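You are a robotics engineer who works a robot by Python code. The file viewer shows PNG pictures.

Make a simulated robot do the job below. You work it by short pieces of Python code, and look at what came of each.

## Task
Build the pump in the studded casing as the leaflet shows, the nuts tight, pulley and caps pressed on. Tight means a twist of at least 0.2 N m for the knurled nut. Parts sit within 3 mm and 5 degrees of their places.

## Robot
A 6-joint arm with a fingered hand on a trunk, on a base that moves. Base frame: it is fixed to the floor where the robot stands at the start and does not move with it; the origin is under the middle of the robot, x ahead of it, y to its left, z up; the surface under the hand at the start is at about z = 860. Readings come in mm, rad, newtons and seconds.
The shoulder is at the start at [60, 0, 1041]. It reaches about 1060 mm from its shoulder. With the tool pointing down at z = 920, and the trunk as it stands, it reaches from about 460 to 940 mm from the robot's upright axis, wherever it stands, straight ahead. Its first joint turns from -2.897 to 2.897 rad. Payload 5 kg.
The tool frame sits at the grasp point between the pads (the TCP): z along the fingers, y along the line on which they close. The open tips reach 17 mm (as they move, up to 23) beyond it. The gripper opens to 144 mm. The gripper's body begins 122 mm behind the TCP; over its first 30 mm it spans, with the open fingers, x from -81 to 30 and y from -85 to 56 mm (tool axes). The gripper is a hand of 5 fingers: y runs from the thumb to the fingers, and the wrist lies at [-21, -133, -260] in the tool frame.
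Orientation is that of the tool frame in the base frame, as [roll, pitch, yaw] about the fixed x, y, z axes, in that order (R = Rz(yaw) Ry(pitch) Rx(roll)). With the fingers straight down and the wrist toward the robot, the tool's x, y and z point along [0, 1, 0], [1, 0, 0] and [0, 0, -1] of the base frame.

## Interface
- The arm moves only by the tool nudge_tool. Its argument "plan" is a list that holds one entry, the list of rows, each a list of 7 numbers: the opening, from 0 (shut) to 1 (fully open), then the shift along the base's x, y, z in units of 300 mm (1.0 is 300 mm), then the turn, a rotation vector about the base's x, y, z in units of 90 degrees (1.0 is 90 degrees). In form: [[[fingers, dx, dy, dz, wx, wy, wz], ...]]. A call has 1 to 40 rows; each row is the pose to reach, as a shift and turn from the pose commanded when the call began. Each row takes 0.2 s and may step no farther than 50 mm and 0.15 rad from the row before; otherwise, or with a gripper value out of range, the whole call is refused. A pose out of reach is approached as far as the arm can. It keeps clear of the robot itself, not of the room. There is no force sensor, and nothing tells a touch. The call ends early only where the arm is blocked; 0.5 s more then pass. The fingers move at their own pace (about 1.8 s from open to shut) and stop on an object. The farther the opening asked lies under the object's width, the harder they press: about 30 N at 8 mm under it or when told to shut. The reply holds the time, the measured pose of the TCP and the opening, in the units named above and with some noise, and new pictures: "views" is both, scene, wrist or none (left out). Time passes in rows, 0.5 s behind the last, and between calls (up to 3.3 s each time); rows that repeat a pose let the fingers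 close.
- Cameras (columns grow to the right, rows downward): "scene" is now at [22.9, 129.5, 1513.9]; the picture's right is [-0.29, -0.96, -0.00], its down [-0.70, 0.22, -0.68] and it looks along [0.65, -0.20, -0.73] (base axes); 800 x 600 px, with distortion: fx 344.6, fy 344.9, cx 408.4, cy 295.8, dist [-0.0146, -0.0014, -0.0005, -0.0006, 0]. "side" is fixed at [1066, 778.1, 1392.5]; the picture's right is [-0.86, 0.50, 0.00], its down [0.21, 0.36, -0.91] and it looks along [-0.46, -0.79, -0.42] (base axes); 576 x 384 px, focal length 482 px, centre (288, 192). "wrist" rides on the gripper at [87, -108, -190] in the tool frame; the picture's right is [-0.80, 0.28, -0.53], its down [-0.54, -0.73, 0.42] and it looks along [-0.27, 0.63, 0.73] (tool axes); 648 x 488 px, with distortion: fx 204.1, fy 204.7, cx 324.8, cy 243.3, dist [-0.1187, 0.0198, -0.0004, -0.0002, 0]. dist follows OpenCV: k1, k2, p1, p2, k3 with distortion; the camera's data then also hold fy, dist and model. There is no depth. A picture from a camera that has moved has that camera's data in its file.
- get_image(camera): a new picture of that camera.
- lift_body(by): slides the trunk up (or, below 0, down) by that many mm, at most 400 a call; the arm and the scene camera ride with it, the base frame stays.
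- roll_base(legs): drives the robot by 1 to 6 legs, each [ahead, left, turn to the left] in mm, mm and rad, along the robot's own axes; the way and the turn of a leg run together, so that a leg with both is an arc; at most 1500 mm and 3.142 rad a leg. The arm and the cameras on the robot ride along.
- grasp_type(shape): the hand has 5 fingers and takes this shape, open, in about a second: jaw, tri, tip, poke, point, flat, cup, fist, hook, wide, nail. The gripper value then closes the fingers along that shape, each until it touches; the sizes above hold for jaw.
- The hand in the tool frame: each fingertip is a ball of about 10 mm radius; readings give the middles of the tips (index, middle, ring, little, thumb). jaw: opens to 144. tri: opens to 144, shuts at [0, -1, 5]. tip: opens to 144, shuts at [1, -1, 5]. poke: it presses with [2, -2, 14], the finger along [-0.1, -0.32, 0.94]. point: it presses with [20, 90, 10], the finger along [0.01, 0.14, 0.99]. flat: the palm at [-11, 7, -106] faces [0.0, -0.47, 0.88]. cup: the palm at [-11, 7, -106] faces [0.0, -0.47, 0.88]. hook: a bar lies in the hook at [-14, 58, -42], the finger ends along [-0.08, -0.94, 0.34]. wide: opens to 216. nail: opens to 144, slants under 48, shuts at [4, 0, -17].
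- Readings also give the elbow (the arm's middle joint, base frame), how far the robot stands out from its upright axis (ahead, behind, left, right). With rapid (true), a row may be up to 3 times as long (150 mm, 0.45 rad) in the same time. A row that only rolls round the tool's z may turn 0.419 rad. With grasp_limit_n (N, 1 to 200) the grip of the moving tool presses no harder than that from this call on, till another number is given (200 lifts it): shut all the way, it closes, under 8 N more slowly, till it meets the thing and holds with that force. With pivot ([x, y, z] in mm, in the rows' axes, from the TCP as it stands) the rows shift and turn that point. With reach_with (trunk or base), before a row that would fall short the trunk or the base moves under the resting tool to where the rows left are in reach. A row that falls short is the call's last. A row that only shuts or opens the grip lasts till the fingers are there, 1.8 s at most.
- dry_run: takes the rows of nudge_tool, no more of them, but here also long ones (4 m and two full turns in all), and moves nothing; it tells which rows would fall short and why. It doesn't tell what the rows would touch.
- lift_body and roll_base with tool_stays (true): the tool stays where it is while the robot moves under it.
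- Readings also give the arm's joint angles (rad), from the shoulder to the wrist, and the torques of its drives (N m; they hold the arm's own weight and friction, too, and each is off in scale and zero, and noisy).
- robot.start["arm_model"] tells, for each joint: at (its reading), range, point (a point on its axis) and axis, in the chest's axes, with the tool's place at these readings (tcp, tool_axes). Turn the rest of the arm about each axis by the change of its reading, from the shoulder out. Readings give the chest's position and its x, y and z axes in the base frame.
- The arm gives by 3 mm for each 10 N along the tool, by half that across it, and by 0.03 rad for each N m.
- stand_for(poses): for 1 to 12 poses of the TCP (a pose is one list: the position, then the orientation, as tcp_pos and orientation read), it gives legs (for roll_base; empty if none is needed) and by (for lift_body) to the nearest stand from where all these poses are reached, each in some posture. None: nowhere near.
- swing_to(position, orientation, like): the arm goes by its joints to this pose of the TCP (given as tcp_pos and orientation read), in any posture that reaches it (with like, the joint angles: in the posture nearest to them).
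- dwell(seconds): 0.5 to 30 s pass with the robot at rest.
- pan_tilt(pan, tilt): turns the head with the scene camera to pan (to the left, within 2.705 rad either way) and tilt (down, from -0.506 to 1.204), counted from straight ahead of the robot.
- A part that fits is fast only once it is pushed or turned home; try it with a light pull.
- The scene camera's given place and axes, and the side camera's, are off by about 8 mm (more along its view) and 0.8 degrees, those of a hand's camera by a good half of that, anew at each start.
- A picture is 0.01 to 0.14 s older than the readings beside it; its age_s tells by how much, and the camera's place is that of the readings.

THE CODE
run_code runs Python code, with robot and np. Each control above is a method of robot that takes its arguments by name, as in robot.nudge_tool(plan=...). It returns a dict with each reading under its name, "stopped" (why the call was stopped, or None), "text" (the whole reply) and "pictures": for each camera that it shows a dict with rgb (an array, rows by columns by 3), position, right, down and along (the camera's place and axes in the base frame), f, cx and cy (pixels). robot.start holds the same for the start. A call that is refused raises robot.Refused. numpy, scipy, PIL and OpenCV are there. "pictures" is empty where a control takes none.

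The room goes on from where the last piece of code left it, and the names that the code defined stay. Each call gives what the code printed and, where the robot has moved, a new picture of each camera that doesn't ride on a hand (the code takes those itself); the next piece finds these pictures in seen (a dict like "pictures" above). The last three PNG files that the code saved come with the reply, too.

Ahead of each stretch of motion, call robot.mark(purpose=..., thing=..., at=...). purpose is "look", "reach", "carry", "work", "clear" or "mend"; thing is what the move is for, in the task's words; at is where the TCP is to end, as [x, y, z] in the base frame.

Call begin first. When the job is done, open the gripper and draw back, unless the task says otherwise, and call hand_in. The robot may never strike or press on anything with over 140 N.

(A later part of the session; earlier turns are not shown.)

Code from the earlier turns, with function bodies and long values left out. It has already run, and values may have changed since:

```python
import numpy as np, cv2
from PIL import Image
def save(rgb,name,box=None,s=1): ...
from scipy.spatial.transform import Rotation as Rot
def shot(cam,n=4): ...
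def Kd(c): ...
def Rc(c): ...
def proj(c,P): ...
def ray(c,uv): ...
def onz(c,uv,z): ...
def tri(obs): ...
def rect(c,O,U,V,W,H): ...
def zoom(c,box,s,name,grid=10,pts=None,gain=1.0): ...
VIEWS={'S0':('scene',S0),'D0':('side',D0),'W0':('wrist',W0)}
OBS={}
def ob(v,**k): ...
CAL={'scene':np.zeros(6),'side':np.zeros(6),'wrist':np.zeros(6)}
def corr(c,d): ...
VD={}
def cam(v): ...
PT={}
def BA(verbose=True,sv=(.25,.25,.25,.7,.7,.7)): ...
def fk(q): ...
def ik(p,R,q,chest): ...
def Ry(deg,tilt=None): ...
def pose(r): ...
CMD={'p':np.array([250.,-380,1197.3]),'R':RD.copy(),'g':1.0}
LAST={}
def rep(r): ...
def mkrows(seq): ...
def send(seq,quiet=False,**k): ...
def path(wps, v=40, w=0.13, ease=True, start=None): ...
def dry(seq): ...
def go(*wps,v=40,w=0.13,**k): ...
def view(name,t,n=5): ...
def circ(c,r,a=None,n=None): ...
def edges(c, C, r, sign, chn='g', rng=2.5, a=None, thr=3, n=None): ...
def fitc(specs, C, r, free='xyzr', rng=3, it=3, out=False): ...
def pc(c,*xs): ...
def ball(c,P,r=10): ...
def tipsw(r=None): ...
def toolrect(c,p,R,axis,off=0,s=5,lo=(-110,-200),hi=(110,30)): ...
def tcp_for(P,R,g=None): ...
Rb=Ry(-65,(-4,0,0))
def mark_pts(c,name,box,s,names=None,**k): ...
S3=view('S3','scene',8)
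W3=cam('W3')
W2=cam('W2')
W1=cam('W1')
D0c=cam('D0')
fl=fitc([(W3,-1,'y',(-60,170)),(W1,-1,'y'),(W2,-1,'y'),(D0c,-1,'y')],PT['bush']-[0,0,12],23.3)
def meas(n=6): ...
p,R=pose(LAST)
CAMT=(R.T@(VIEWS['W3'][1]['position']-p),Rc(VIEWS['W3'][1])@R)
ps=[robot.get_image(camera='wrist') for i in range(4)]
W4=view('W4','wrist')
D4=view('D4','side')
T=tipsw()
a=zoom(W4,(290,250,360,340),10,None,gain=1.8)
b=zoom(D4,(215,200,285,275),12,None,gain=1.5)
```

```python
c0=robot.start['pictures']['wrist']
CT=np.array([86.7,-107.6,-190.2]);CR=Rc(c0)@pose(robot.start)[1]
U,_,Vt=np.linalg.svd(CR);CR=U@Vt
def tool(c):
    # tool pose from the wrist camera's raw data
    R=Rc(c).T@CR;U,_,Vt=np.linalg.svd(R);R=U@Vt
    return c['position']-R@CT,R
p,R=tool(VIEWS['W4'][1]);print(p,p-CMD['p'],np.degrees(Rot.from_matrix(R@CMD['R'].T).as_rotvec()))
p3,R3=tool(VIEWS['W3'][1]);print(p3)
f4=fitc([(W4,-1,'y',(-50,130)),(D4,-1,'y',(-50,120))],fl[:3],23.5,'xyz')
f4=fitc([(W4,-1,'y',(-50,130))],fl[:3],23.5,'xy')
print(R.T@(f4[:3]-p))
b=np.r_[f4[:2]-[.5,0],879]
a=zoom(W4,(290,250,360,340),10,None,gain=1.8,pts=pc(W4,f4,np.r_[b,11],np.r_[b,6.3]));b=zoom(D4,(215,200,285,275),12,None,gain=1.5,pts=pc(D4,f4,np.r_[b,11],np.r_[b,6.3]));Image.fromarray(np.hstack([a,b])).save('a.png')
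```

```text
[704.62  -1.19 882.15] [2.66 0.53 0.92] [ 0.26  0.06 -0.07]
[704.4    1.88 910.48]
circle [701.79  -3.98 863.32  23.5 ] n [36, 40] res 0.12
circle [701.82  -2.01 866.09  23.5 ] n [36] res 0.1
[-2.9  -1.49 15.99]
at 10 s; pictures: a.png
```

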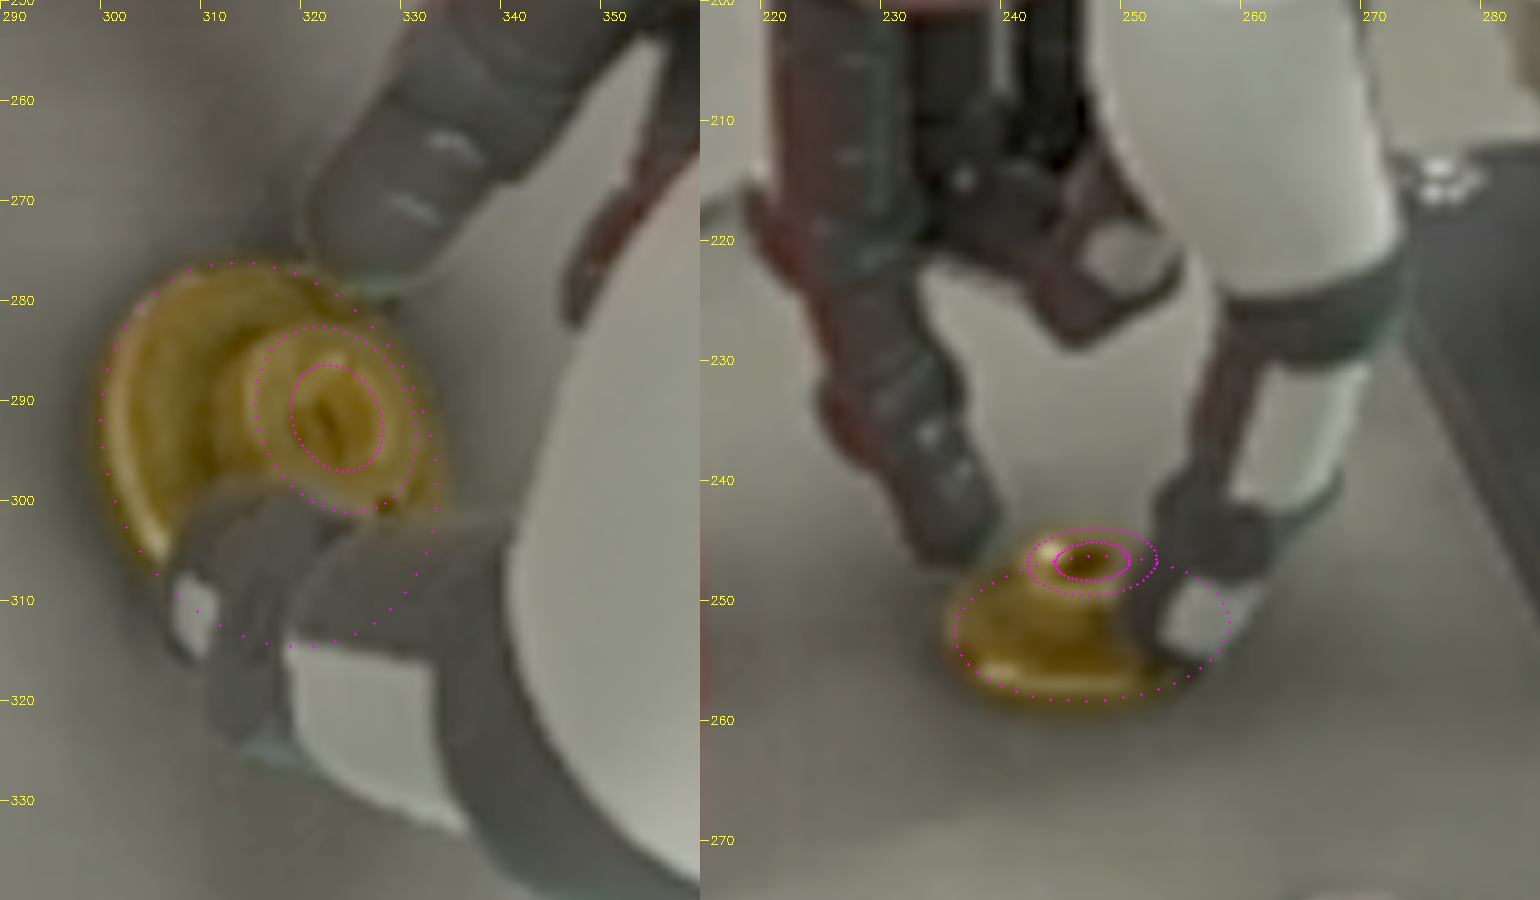

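```python
LOG=[]
def wv(name=None,n=4):
    c=shot('wrist',n)
    if name: VIEWS[name]=('wrist',c)
    p,R=tool(c);pr,Rr=pose(LAST);LOG.append((c,pr,Rr,CMD['p'].copy(),CMD['R'].copy()))
    print('cam tool',p,'err',p-CMD['p'],'rot',np.degrees(Rot.from_matrix(R@CMD['R'].T).as_rotvec()),'vs reading (tool axes)',R.T@(p-pr))
    cc=corr(c,CAL['wrist']);cc['tp'],cc['tR']=p,R
    return cc
print(tool(VIEWS['W1'][1])[0],tool(VIEWS['W2'][1])[0])
p0=CMD['p'].copy()
send([(p0+[0,0,3],Rb,.21),(p0+[-2.4,-.1,3],Rb,.21),(p0+[-2.4,-.1,1.0],Rb,.21),(p0+[-2.4,-.1,1.0],Rb,.21)],quiet=True)
def grip(g,n,k=1): return send([(CMD['p'],CMD['R'],g)]*k,grasp_limit_n=n)
grip(0,12)
W5=wv();D5=view('D5','side')
a=zoom(W5,(290,250,360,340),10,None,gain=1.8);b=zoom(D5,(215,200,285,275),12,None,gain=1.5);Image.fromarray(np.hstack([a,b])).save('a.png')
```

```text
[ 560.54 -141.95 1194.65] [ 662.5   -45.05 1050.65]
t 12.5 stop None tcp [702.5  -0.8 883.7] err [2.94 1.02 1.48] rot err(deg) [0.37 0.18 0.1 ] gap 19.7
  tips [[1.3, 23.9, 6.0], [-12.3, -4.2, -66.9], [-35.7, -9.7, -79.8], [-52.6, -12.2, -87.6], [0.2, -19.3, 5.7]]
  q [-0.22, 0.511, 0.0, 1.644, -1.176, 1.178, 1.517] tau [0.73, -24.71, 0.08, -13.61, -2.03, 0.05, -0.04] chest [1.4, 0.3, 1040.2]
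cam tool [700.42   0.64 882.95] err [0.86 2.46 0.73] rot [0.28 0.19 0.01] vs reading (tool axes) [-1.28 -2.23  0.61]
at 12 s; pictures: scene, side, a.png
```

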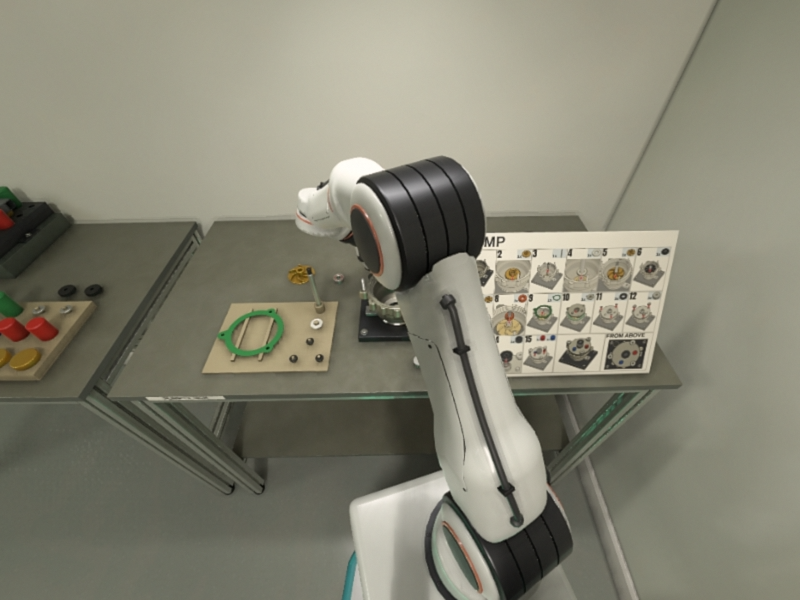

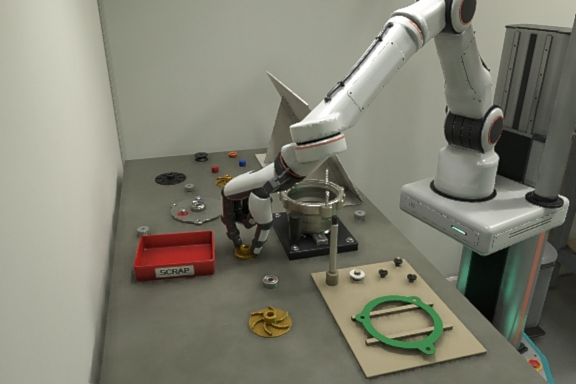

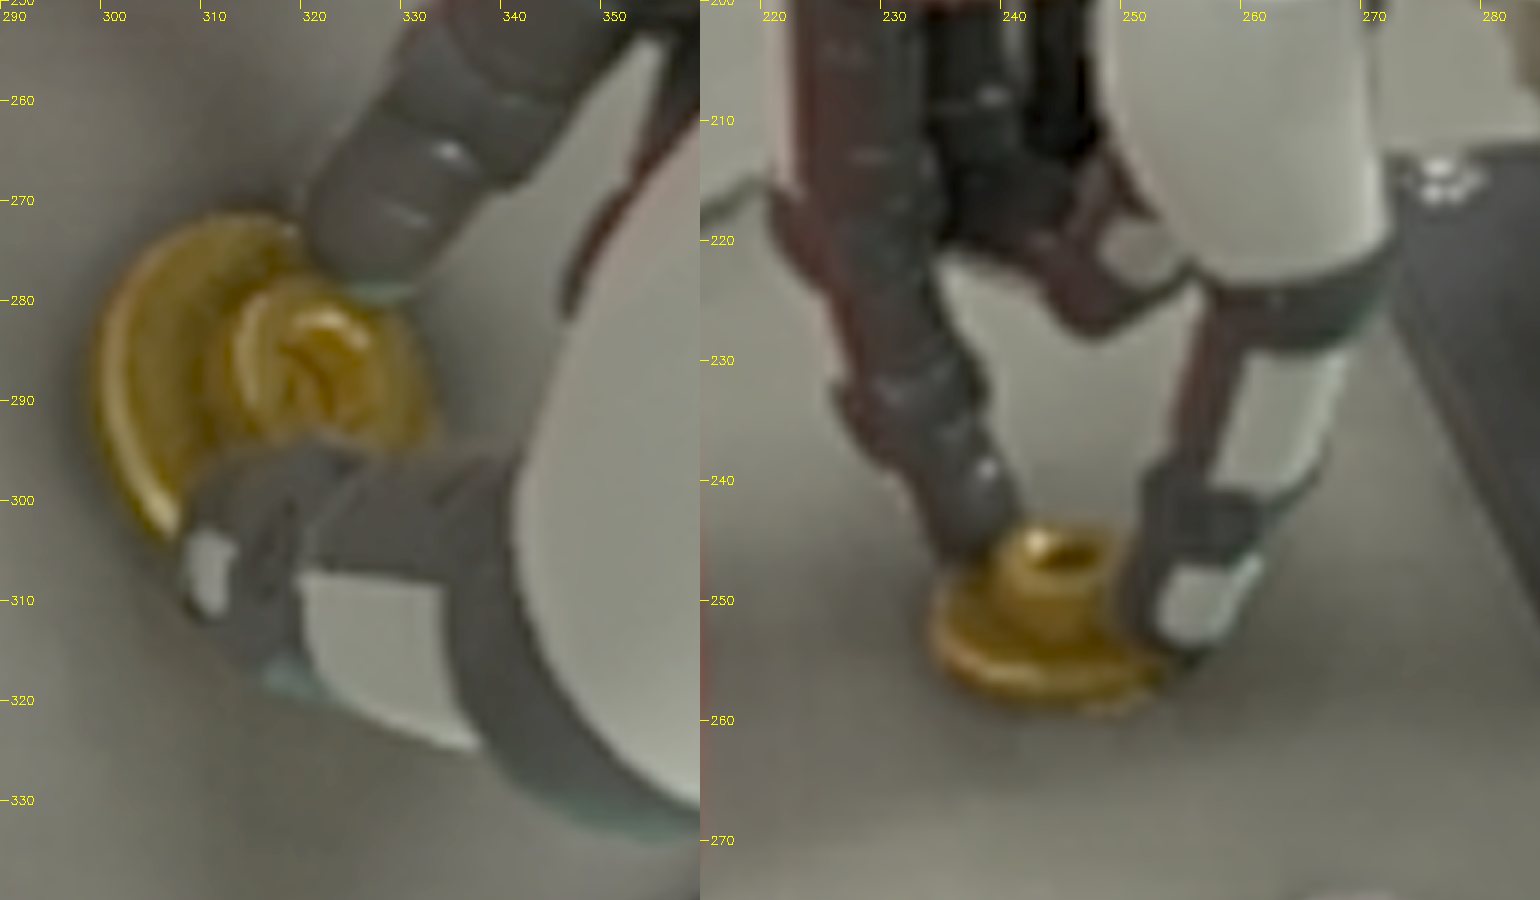

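```python
W4=cam('W4')
for c in (W3,W4,W5):
    x=fitc([(c,1,'g')],PT['bear'],6.5,'xyr',rng=4)
    print(x[:2]-PT['bear'][:2],c['position'])
for i in range(3):
    r=robot.get_image(camera='wrist');print(r['pictures']['wrist']['position'],r['pictures']['wrist']['along']*100,r['pictures']['wrist']['age_s'],r['taken'])
print(seen.keys(), seen['scene']['position'])
print(LAST['text'])
```

```text
circle [712.53 113.34 873.46   6.63] n [90] res 0.1
[-0.09 -0.16] [ 733.52  146.94 1094.95]
circle [711.97 113.4  873.46   6.69] n [90] res 0.09
[-0.66 -0.09] [ 733.68  143.25 1067.  ]
circle [710.56 114.61 873.46   6.67] n [90] res 0.1
[-2.07  1.11] [ 729.68  145.05 1067.8 ]
[ 728.6  145.7 1065.8] [  4.12 -72.2  -69.06] 0.042 
[ 728.6  145.7 1065.8] [  4.12 -72.2  -69.06] 0.042 
[ 728.6  145.7 1065.8] [  4.12 -72.2  -69.06] 0.042 
dict_keys(['scene', 'side']) [  24.6  131.4 1513.8]
time: 12.5
tcp_pos: [702.5, -0.8, 883.7]
orientation: [3.079, 0.0, 0.438]
finger_gap: 19.7
shape: tip
fingertips: [[1.3, 23.9, 6.0], [-12.3, -4.2, -66.9], [-35.7, -9.7, -79.8], [-52.6, -12.2, -87.6], [0.2, -19.3, 5.7]]
joint angles: [-0.22, 0.511, 0.0, 1.644, -1.176, 1.178, 1.517]
joint torques: [0.73, -24.71, 0.08, -13.61, -2.03, 0.05, -0.04]
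elbow: [261.5, 43.6, 1328.8]
joints allow a turn about the tool's z of: [1.571, -0.873]
trunk travel left (down, up): [-450.0, 140.0]
robot x, y, heading: [-1.5, 2.6, -0.0]
stands out: [751.0, 319.0, 319.0, 319.0]
chest position: [1.4, 0.3, 1040.2]
chest axes: [[1.0, 0.0001, -0.001], [-0.0001, 1.0, -0.0007], [0.001, 0.0007, 1.0]]
head pan, tilt: [-0.298, 0.819]
at 12 s; pictures: none, as the robot has not moved
```

```python
CT=np.array([86.8,-107.7,-190.0])
def fuse(c,pr,Rr):
    p,R=tool(c);Rm=Rot.from_matrix([R,Rr]).mean().as_matrix();pm=(p+pr)/2
    n=dict(c);n['position']=pm+Rm@CT;n['right'],n['down'],n['along']=CR@Rm.T;n['tp']=pm;n['tR']=Rm;n['raw']=c['position'];return n
for v,pr in [('W0',(249.95,-379.9,1197.3)),('W1',(560.4,-141.2,1194.6)),('W2',(663.8,-45,1050.2)),('W3',(703.1,2.2,911.5)),('W4',(703.2,-.7,883.9))]:
    c=VIEWS[v][1];VIEWS[v]=('wrist',fuse(c,np.array(pr),tool(c)[1]))
def wv(name,n=4):
    c=shot('wrist',n);pr,Rr=pose(LAST);d=tool(c)[0]-pr;LOG.append((c['position'],Rc(c),pr,Rr,CMD['p'].copy(),CMD['R'].copy()))
    c=fuse(c,pr,Rr);c['cmd']=(CMD['p'].copy(),CMD['R'].copy());VIEWS[name]=('wrist',c)
    print(name,'tool',c['tp'],'err',c['tp']-CMD['p'],'rot',np.degrees(Rot.from_matrix(c['tR']@CMD['R'].T).as_rotvec()),'cam-reading',d)
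    return cam(name)
SV=(.6,.6,.6,.8,.8,.8)
BA(False,SV);print(CAL)
W1,W2,S0c,D0c=cam('W1'),cam('W2'),cam('S0'),cam('D0')
hole=fitc([(W1,1,'g'),(W2,1,'g')],(544.6,-3,888),24.4)
rimi=fitc([(W1,1,'g'),(W2,1,'g')],(544.6,-3,960),53,rng=3)
print(PT['bush'],PT['st1'],PT['pBL'])
Rc_=Ry(-55,(-4,0,0));p=CMD['p']
robot.mark(purpose='carry',thing='brass bush',at=[544.5,-3,932])
C0=np.r_[hole[:2],0]
go((p+[0,0,25],None,None),(p+[-25,0,125],None,None),(C0+[35,0,1035],Rc_,None),(C0+[0,0,1012],None,None),(C0+[0,0,985],None,None),v=35)
W6=wv('W6');D6=view('D6','side');S6=view('S6','scene')
mark_pts(W6,'w.png',(200,180,420,400),6);zoom(D6,(260,100,370,250),8,'d.png',gain=1.3);
```

```text
{'scene': array([ 5.3 ,  4.12,  0.58, -0.98, -4.7 ,  1.78]), 'side': array([-2.72, -1.02,  0.82, -0.  , 10.44,  3.81]), 'wrist': array([-0.37, -1.54, -1.33,  2.04, -1.52,  4.6 ])}
circle [544.3   -1.98 887.1   24.37] n [90, 90] res 0.1
circle [544.01  -2.21 959.53  53.15] n [90, 87] res 0.11
[701.18   0.04 878.25] [556.25  68.68 997.59] [640.43  63.87 879.85]
t 15.2 stop None tcp [546.   -2.3 985.2] err [ 1.7  -0.32  0.2 ] rot err(deg) [-0.2   0.   -0.05] gap 0.0
  tips [[1.9, 8.2, 5.1], [-11.9, -5.0, -80.4], [-35.8, -9.4, -89.7], [-52.3, -9.0, -97.3], [0.0, -6.5, 3.8]]
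  q [-0.279, -0.063, 0.0, 2.129, -1.155, 1.166, 1.367] tau [-0.37, -15.49, 0.08, -15.92, -2.05, -0.35, -0.03] chest [1.0, 1.3, 1040.7]
W6 tool [545.95  -1.91 985.62] err [1.65 0.06 0.62] rot [-0.2   0.01 -0.02] cam-reading [-0.11  0.77  0.83]
at 16 s; pictures: scene, side, w.png, d.png
```

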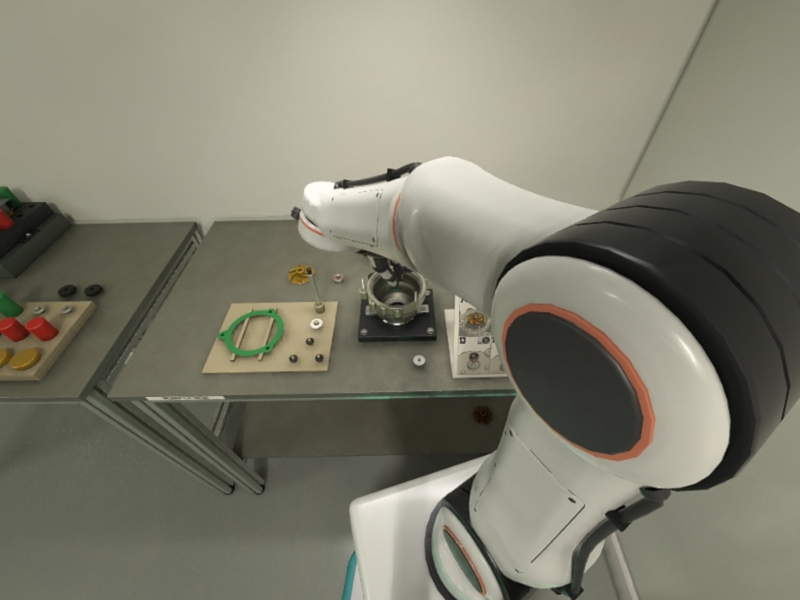

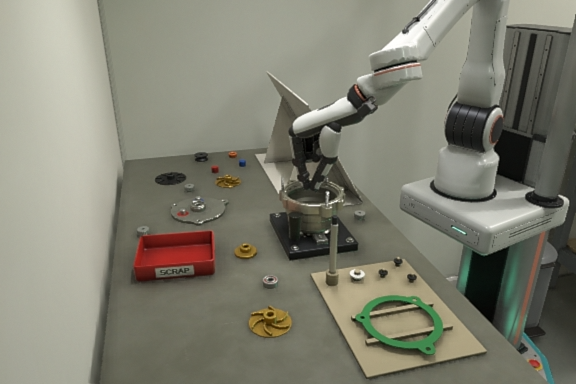

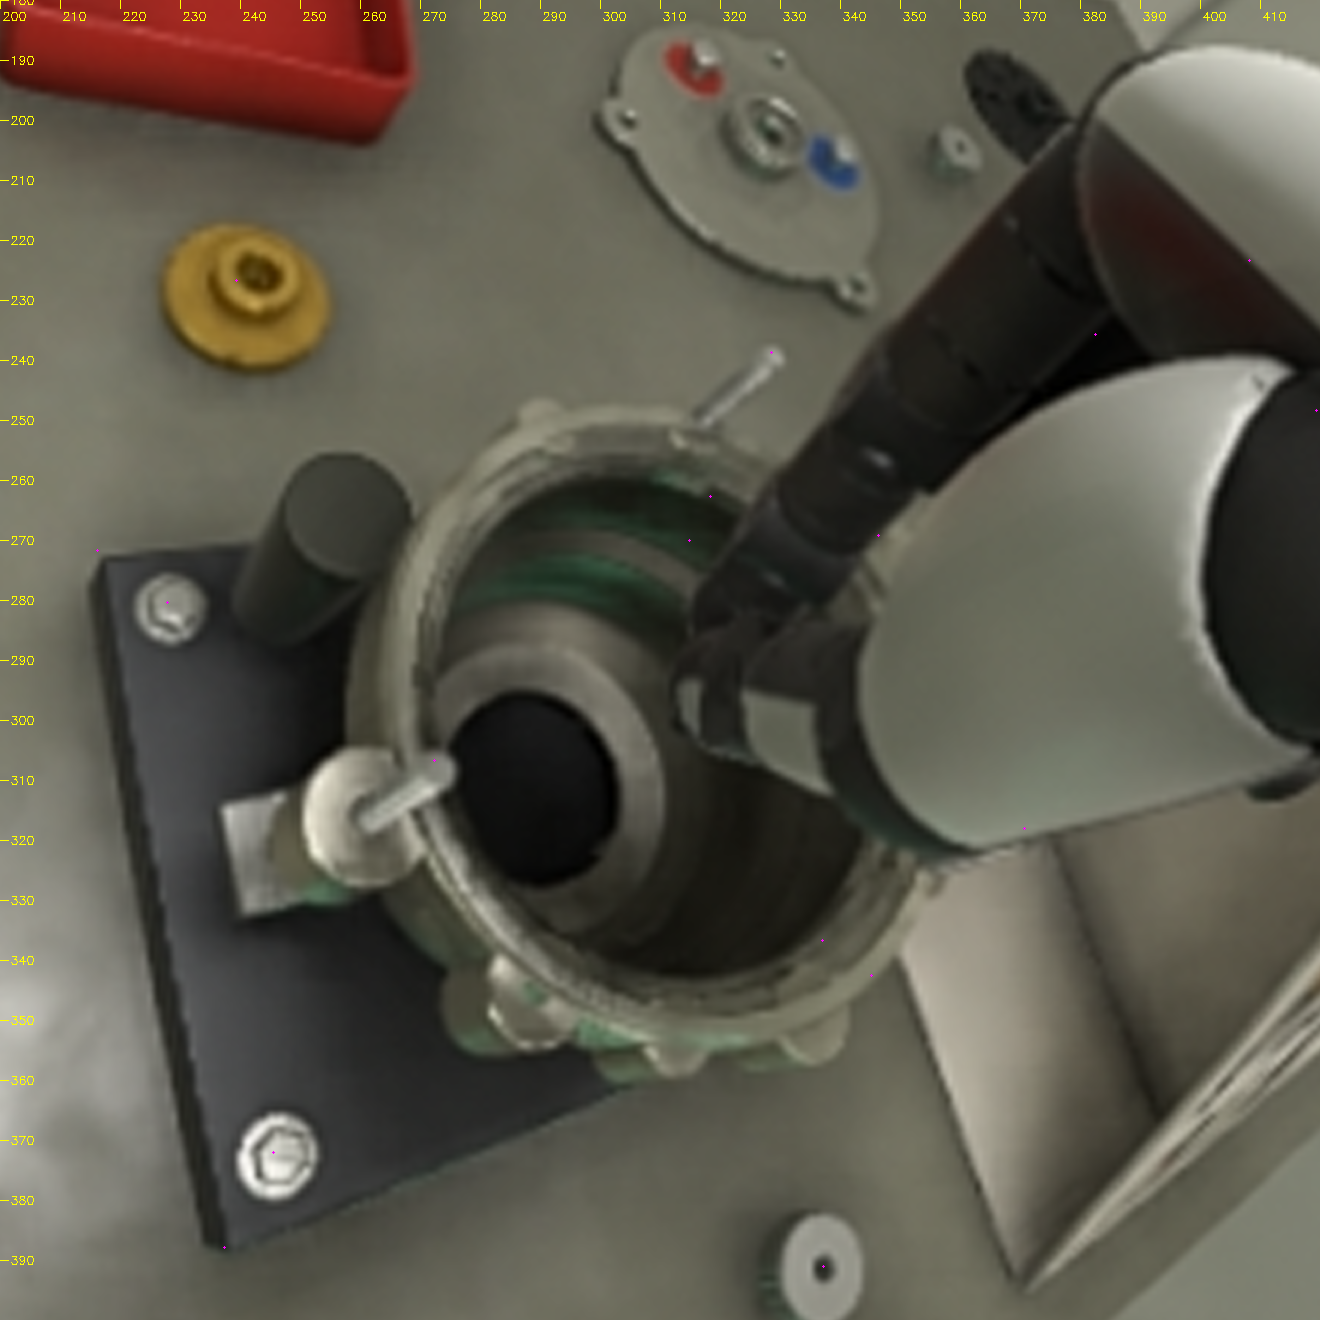

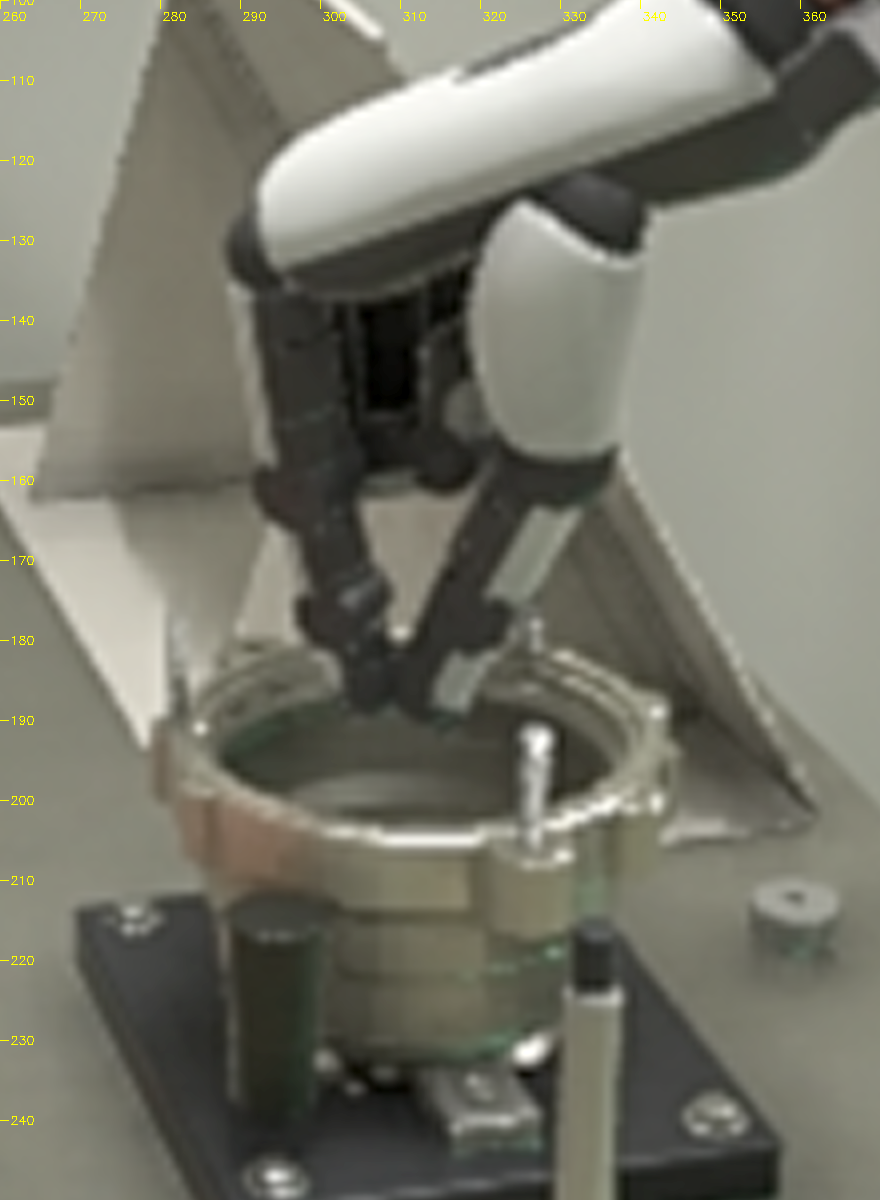

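```python
ob('W6',pBL=(217.4,273.1),pFL=(237.6,389),st1=(272.8,308.6),st2=(328.5,239.5),nut1=(337.3,391.4),scFL=(246.6,372.5),scBL=(228.6,281.5))
BA(False,SV);print(CAL,VD['W6'])
W6=cam('W6');D6=cam('D6');W3=cam('W3')
h6=fitc([(W6,1,'g'),(D6,1,'g')],onz(W6,(242.8,225.6),878),6.5,rng=2)
def prof(c,C,pr,n=40): return np.concatenate([proj(c,circ(np.r_[C[:2],z],r,np.linspace(0,6.283,n))) for r,z in pr])
pr=[(23.3,862),(23.3,867),(12,867),(12,876),(10,878)]
ims=[]
for c,C,s in [(W6,h6,18),(W3,PT['bush'],14),(D6,h6,22)]:
    u=proj(c,np.r_[C[:2],869]);h=280/s
    ims.append(np.vstack([zoom(c,(u[0]-h,u[1]-h,u[0]+h+.01,u[1]+h+.01),s,None,grid=5,gain=1.4),zoom(c,(u[0]-h,u[1]-h,u[0]+h+.01,u[1]+h+.01),s,None,grid=5,pts=prof(c,C,pr),gain=1.4)]))
Image.fromarray(np.hstack(ims)).save('a.png')
```

```text
{'scene': array([ 4.66,  5.13, -0.95, -1.19, -4.35,  1.56]), 'side': array([-1.6 , -0.27, -0.76,  0.05, 10.23,  3.89]), 'wrist': array([-0.94, -1.49, -2.13,  1.37, -1.75,  4.25])} [-0.12 -0.68 -0.33  0.1  -0.21  0.23]
circle [703.04  -6.71 876.75   6.41] n [90, 90] res 0.1
at 16 s; pictures: a.png
```

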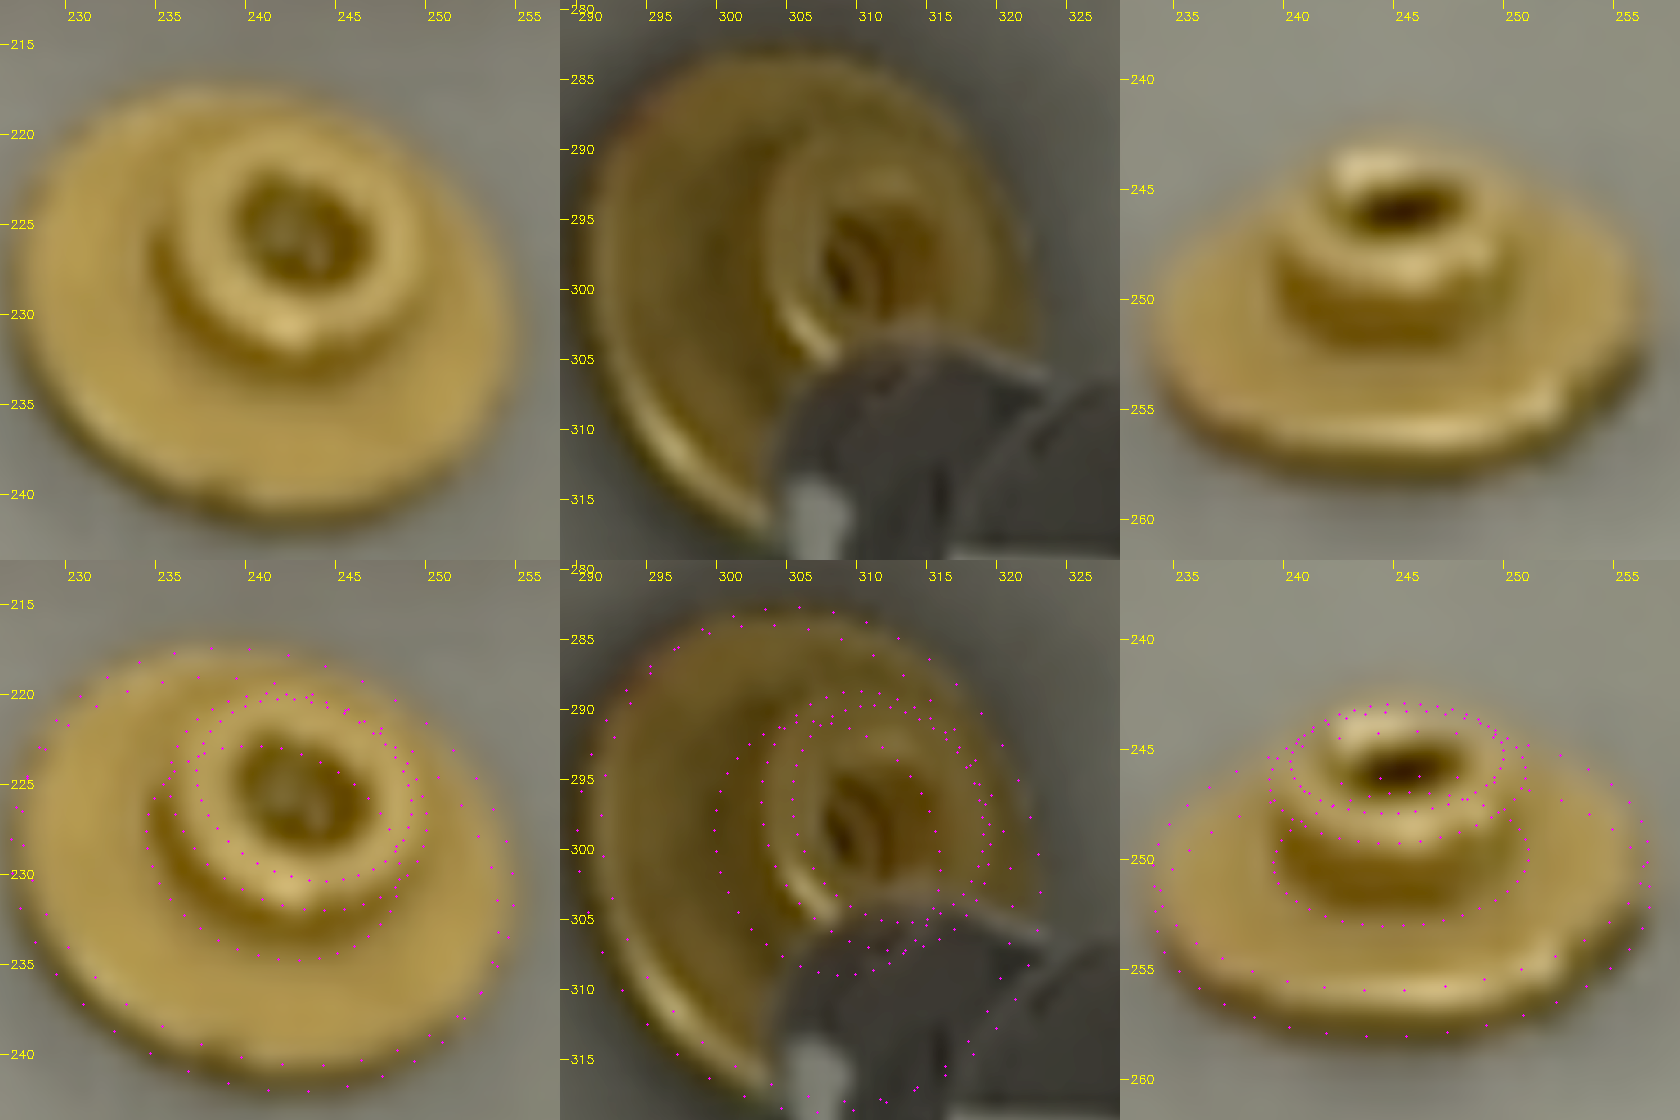

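```python
robot.mark(purpose='mend',thing='brass bush',at=[703,-7,865])
Rb=Ry(-55)
go(((552,-2,1025),None,None),((640,-4,1020),Rb,None),((703,-7,945),Rb,0.5))
r=robot.grasp_type(shape='nail');CMD['g']=1.0;rep(r)
go(((702,-8,905),Rb,0.25),v=15)
W7=wv('W7');D7=view('D7','side');T=tipsw()
a=zoom(W7,(270,230,380,350),8,None,gain=1.8,pts=np.r_[ball(W7,T[0]),ball(W7,T[4])]);b=zoom(D7,(205,170,301,266),10,None,gain=1.5,pts=np.r_[ball(D7,T[0]),ball(D7,T[4])]);Image.fromarray(np.hstack([a,b])).save('a.png')
```

```text
t 18.4 stop None tcp [703.1  -8.5 944.2] err [ 0.1 -1.5 -0.8] rot err(deg) [0.04 0.1  0.06] gap 48.8
  tips [[-0.2, 37.4, 5.8], [-11.7, -4.9, -66.9], [-34.6, -11.6, -79.1], [-51.0, -10.7, -88.0], [0.6, -37.8, 4.9]]
  q [-0.159, 0.389, 0.0, 1.642, -1.033, 1.1, 1.218] tau [-0.84, -26.31, 0.08, -15.69, -2.05, -0.76, 0.09] chest [1.8, -0.8, 1041.2]
t 19.6 stop None tcp [703.   -8.4 944.1] err [ 0.  -1.4 -0.9] rot err(deg) [0.04 0.1  0.06] gap 138.3
  tips [[-0.3, 81.4, 4.1], [-11.7, -4.9, -66.9], [-34.6, -11.6, -79.1], [-51.0, -10.7, -88.0], [0.3, -83.0, 2.8]]
  q [-0.159, 0.389, 0.0, 1.642, -1.033, 1.1, 1.22] tau [-0.31, -25.98, -0.13, -15.99, -1.96, -0.78, 0.03] chest [1.8, -0.8, 1041.2]
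t 21.7 stop None tcp [701.7  -9.2 903.4] err [-0.3 -1.2 -1.6] rot err(deg) [0.04 0.1  0.06] gap 46.0
  tips [[2.6, 29.3, -16.5], [-11.7, -4.9, -66.9], [-34.6, -11.6, -79.1], [-51.0, -10.7, -88.0], [2.3, -35.9, -13.9]]
  q [-0.161, 0.429, 0.0, 1.688, -1.056, 1.026, 1.318] tau [-0.37, -26.16, -0.05, -15.65, -1.91, -0.48, 0.01] chest [1.8, -0.8, 1041.2]
W7 tool [701.86  -8.66 903.82] err [-0.14 -0.66 -1.18] rot [-0.01  0.1   0.03] cam-reading [0.32 1.08 0.85]
at 22 s; pictures: scene, side, a.png
```

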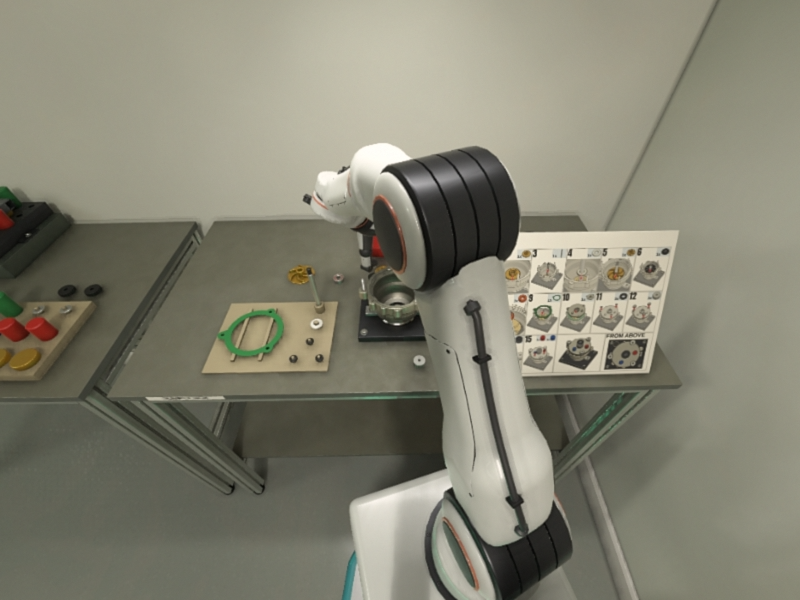

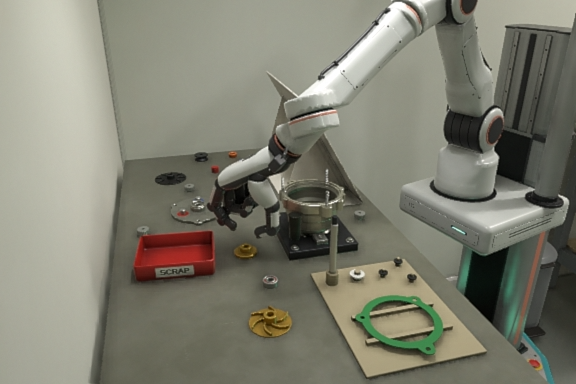

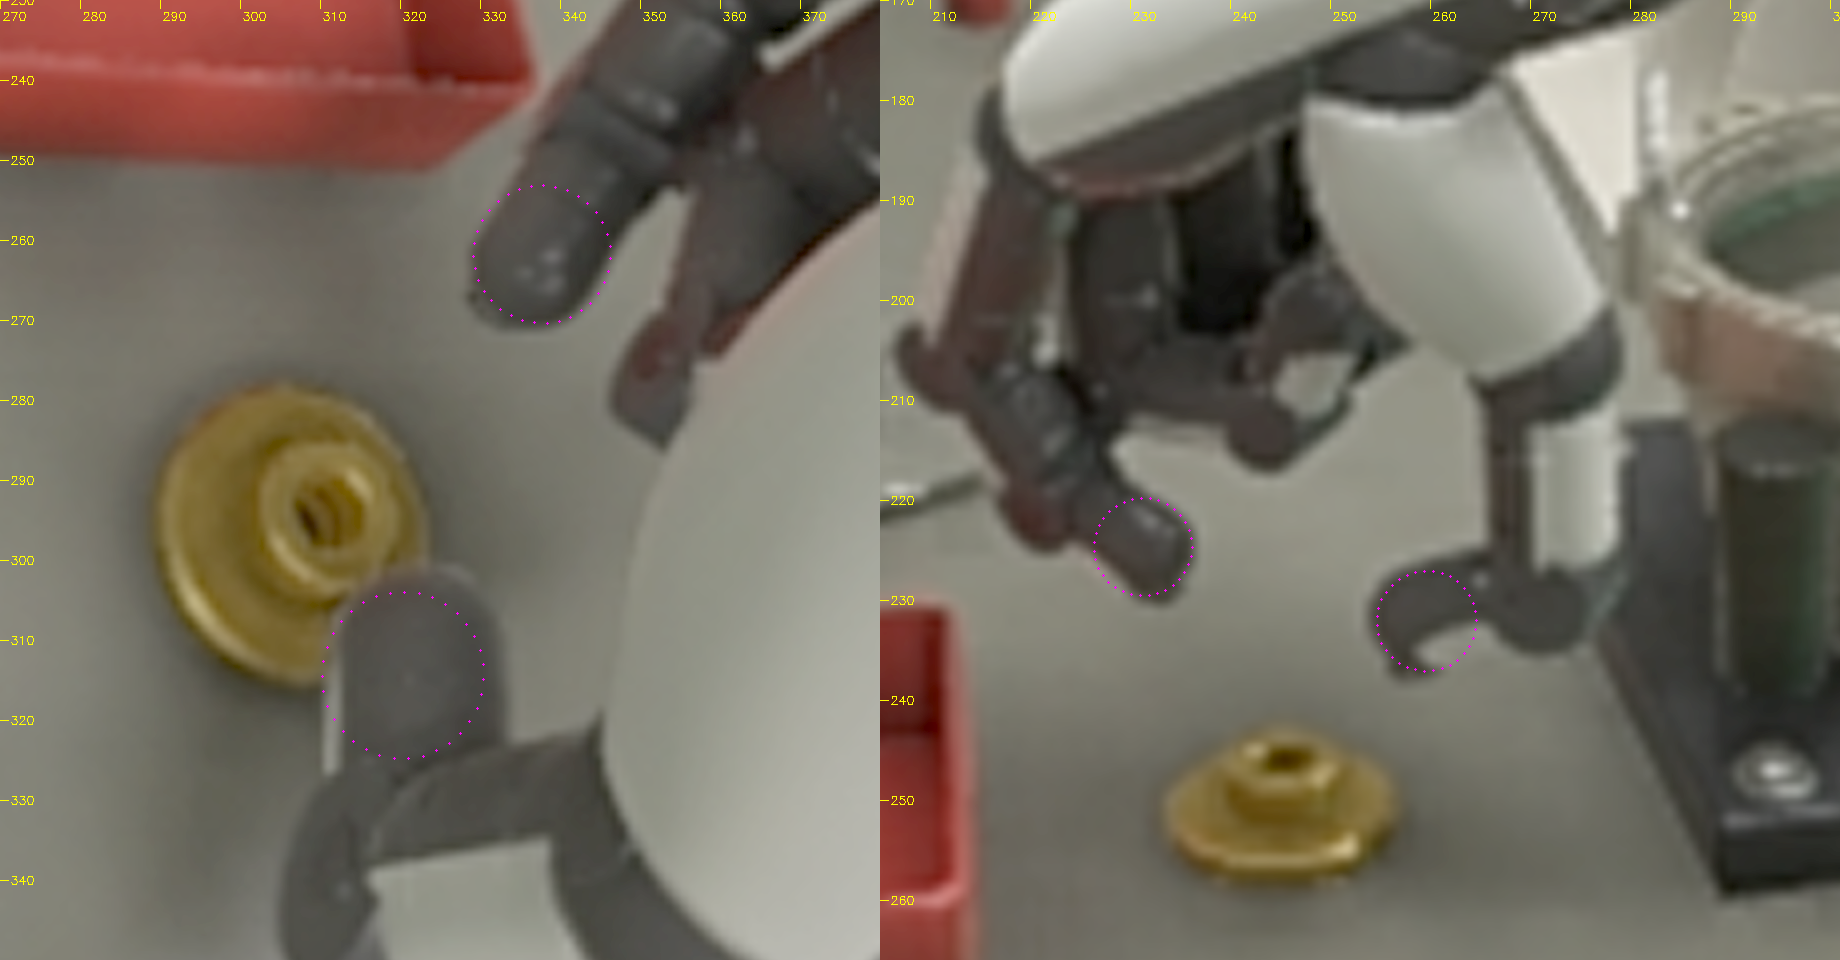

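```python
D0c=cam('D0');S0c=cam('S0')
for a,b in [((361.5,246),(213,259)),((403,248),(212,230.5)),((407,219),(141,235.5)),((369,217.5),(133.5,265))]: print('tray',tri([(S0c,a),(D0c,b)]))
x=fitc([(W7,1,'g')],PT['bear'],6.5,'xyr',rng=4);print(x[:3]-PT['bear'])
ob('W7',bear=proj(W7,x[:3]))
mark_pts(W7,'w.png',(180,140,400,470),4.5,gain=1.3);
```

```text
tray (array([790.23,  32.11, 895.62]), [array([-0.2,  0.4]), array([-0.4, -0.5])])
tray (array([747.5 , -77.14, 893.91]), [array([-0.3,  0.7]), array([-0.7, -0.8])])
tray (array([ 882.4 , -130.58,  893.28]), [array([-0.1,  0.1]), array([-0.1, -0.1])])
tray (array([925.08, -20.54, 895.35]), [array([ 0.1, -0.4]), array([0.5, 0.5])])
circle [711.34 114.92 871.55   6.76] n [90] res 0.01
[-0.55 -0.68  0.  ]
at 22 s; pictures: w.png
```

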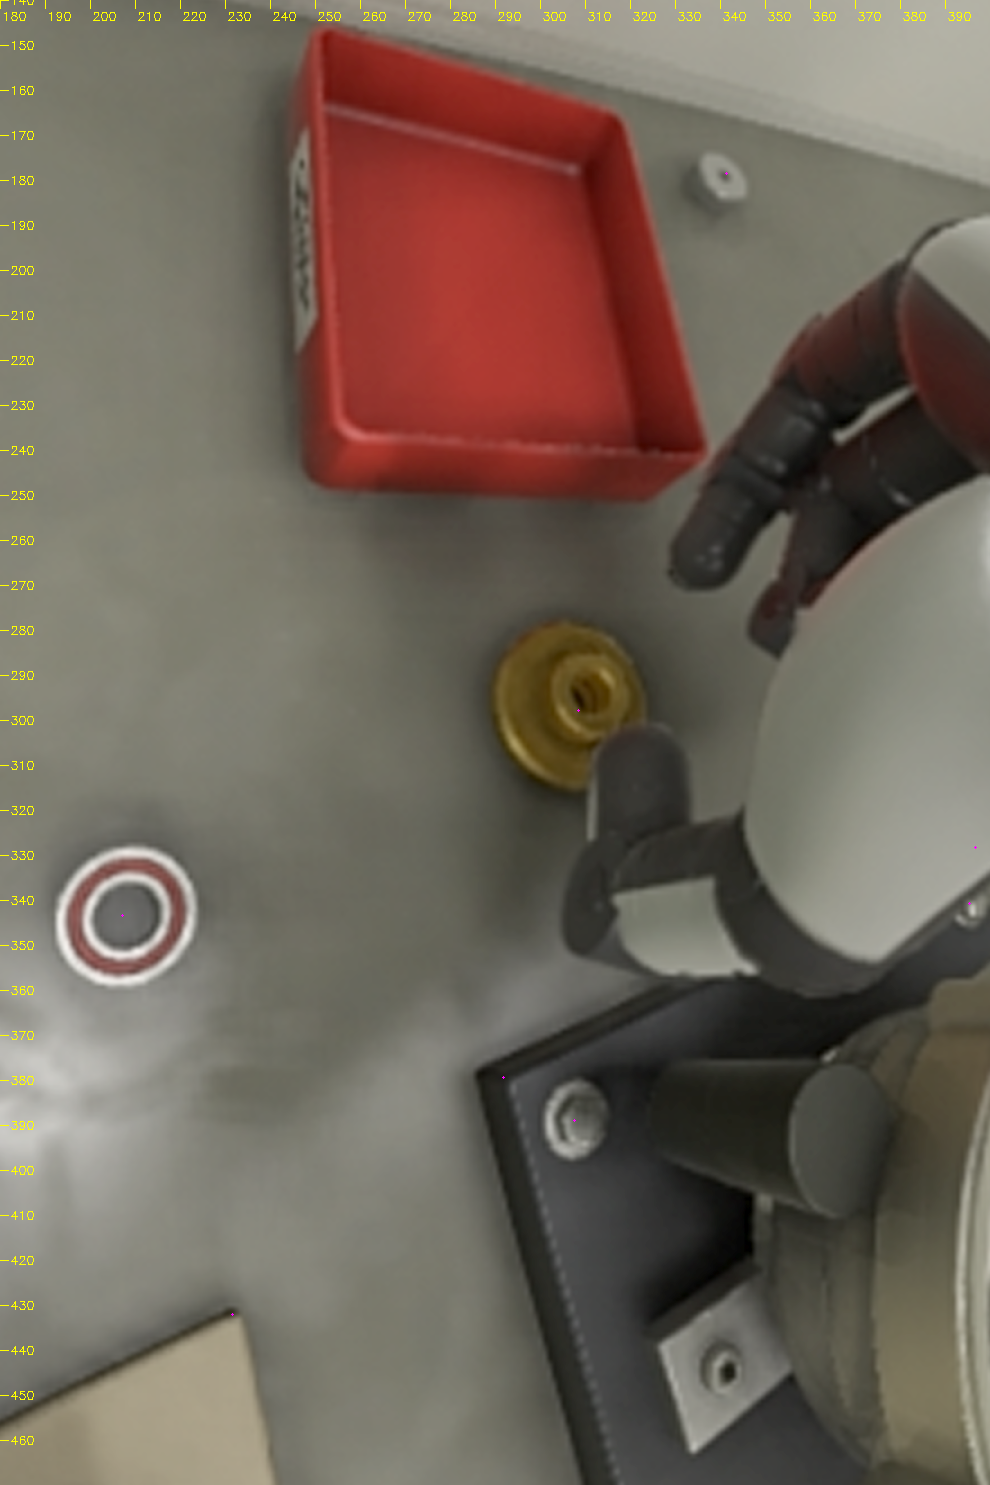

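```python
ob('W7',pBL=(292.7,379.3),nut2=(341.2,178.7),bBR=(232,431.5))
BA(False,SV);print(CAL['wrist'],VD['W7']);W7=cam('W7');D7=cam('D7')
def rel(c,P): return c['tR'].T@(np.array(P[:3])-c['tp'])
def camt(v):
    c=cam(v);d=VD.get(v,np.zeros(6));c['tp']=c['tp']+d[:3]@Rc(c);return c
zb=PT['bush'][2]
f7=fitc([(W7,-1,'y',(-40,140)),(D7,-1,'y')],(703.5,-6.7,zb-13),23.5,'xyz')
h7=fitc([(W7,1,'g')],(703,-6.7,zb),6.5,'xy',rng=2)
print(camt('W7')['tp'],zb)
robot.mark(purpose='mend',thing='brass bush',at=[703,-7,881])
go(((702.5,-7,924),None,0.45),quiet=True)
robot.grasp_type(shape='tip');CMD['g']=1.0
B=np.r_[(f7[:2]+h7[:2])/2,0]
go((B+[-.4,0,924],Rb,0.4),(B+[-.4,0,905],Rb,0.22),(B+[-.4,0,890],Rb,0.22),v=15)
W8=wv('W8');D8=view('D8','side');T=tipsw()
f8=fitc([(W8,-1,'y',(-40,140))],f7[:3],23.5,'xy');print(rel(W8,f8))
a=zoom(W8,(290,250,360,340),10,None,gain=1.8,pts=pc(W8,f8));b=zoom(D8,(215,200,285,275),12,None,gain=1.5);Image.fromarray(np.hstack([a,b])).save('a.png')
```

```text
[-1.27 -1.33 -2.22  1.38 -1.38  4.31] [-0.25 -0.16 -0.39  0.07 -0.05  0.12]
circle [703.38  -6.06 863.36  23.5 ] n [45, 79] res 0.21
circle [703.49  -5.32 877.21   6.5 ] n [82] res 0.25
[702.07  -8.28 904.05] 877.2119775973757
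t 34.1 stop None tcp [703.7  -5.2 891. ] err [0.66 0.49 1.  ] rot err(deg) [0.04 0.1  0.06] gap 34.0
  tips [[0.5, 25.2, 5.6], [-11.7, -4.9, -66.9], [-35.2, -9.7, -79.0], [-52.5, -11.9, -88.3], [-0.4, -27.8, 3.7]]
  q [-0.164, 0.456, 0.0, 1.689, -1.066, 1.005, 1.353] tau [-0.36, -27.6, -0.13, -14.94, -1.86, -0.4, 0.04] chest [1.9, -0.8, 1041.2]
W8 tool [703.82  -5.15 891.03] err [0.78 0.53 1.03] rot [-0.07  0.12  0.06] cam-reading [0.24 0.09 0.05]
circle [702.81  -6.66 863.36  23.5 ] n [40] res 0.2
[-1.63  0.66 27.67]
at 34 s; pictures: scene, side, a.png
```

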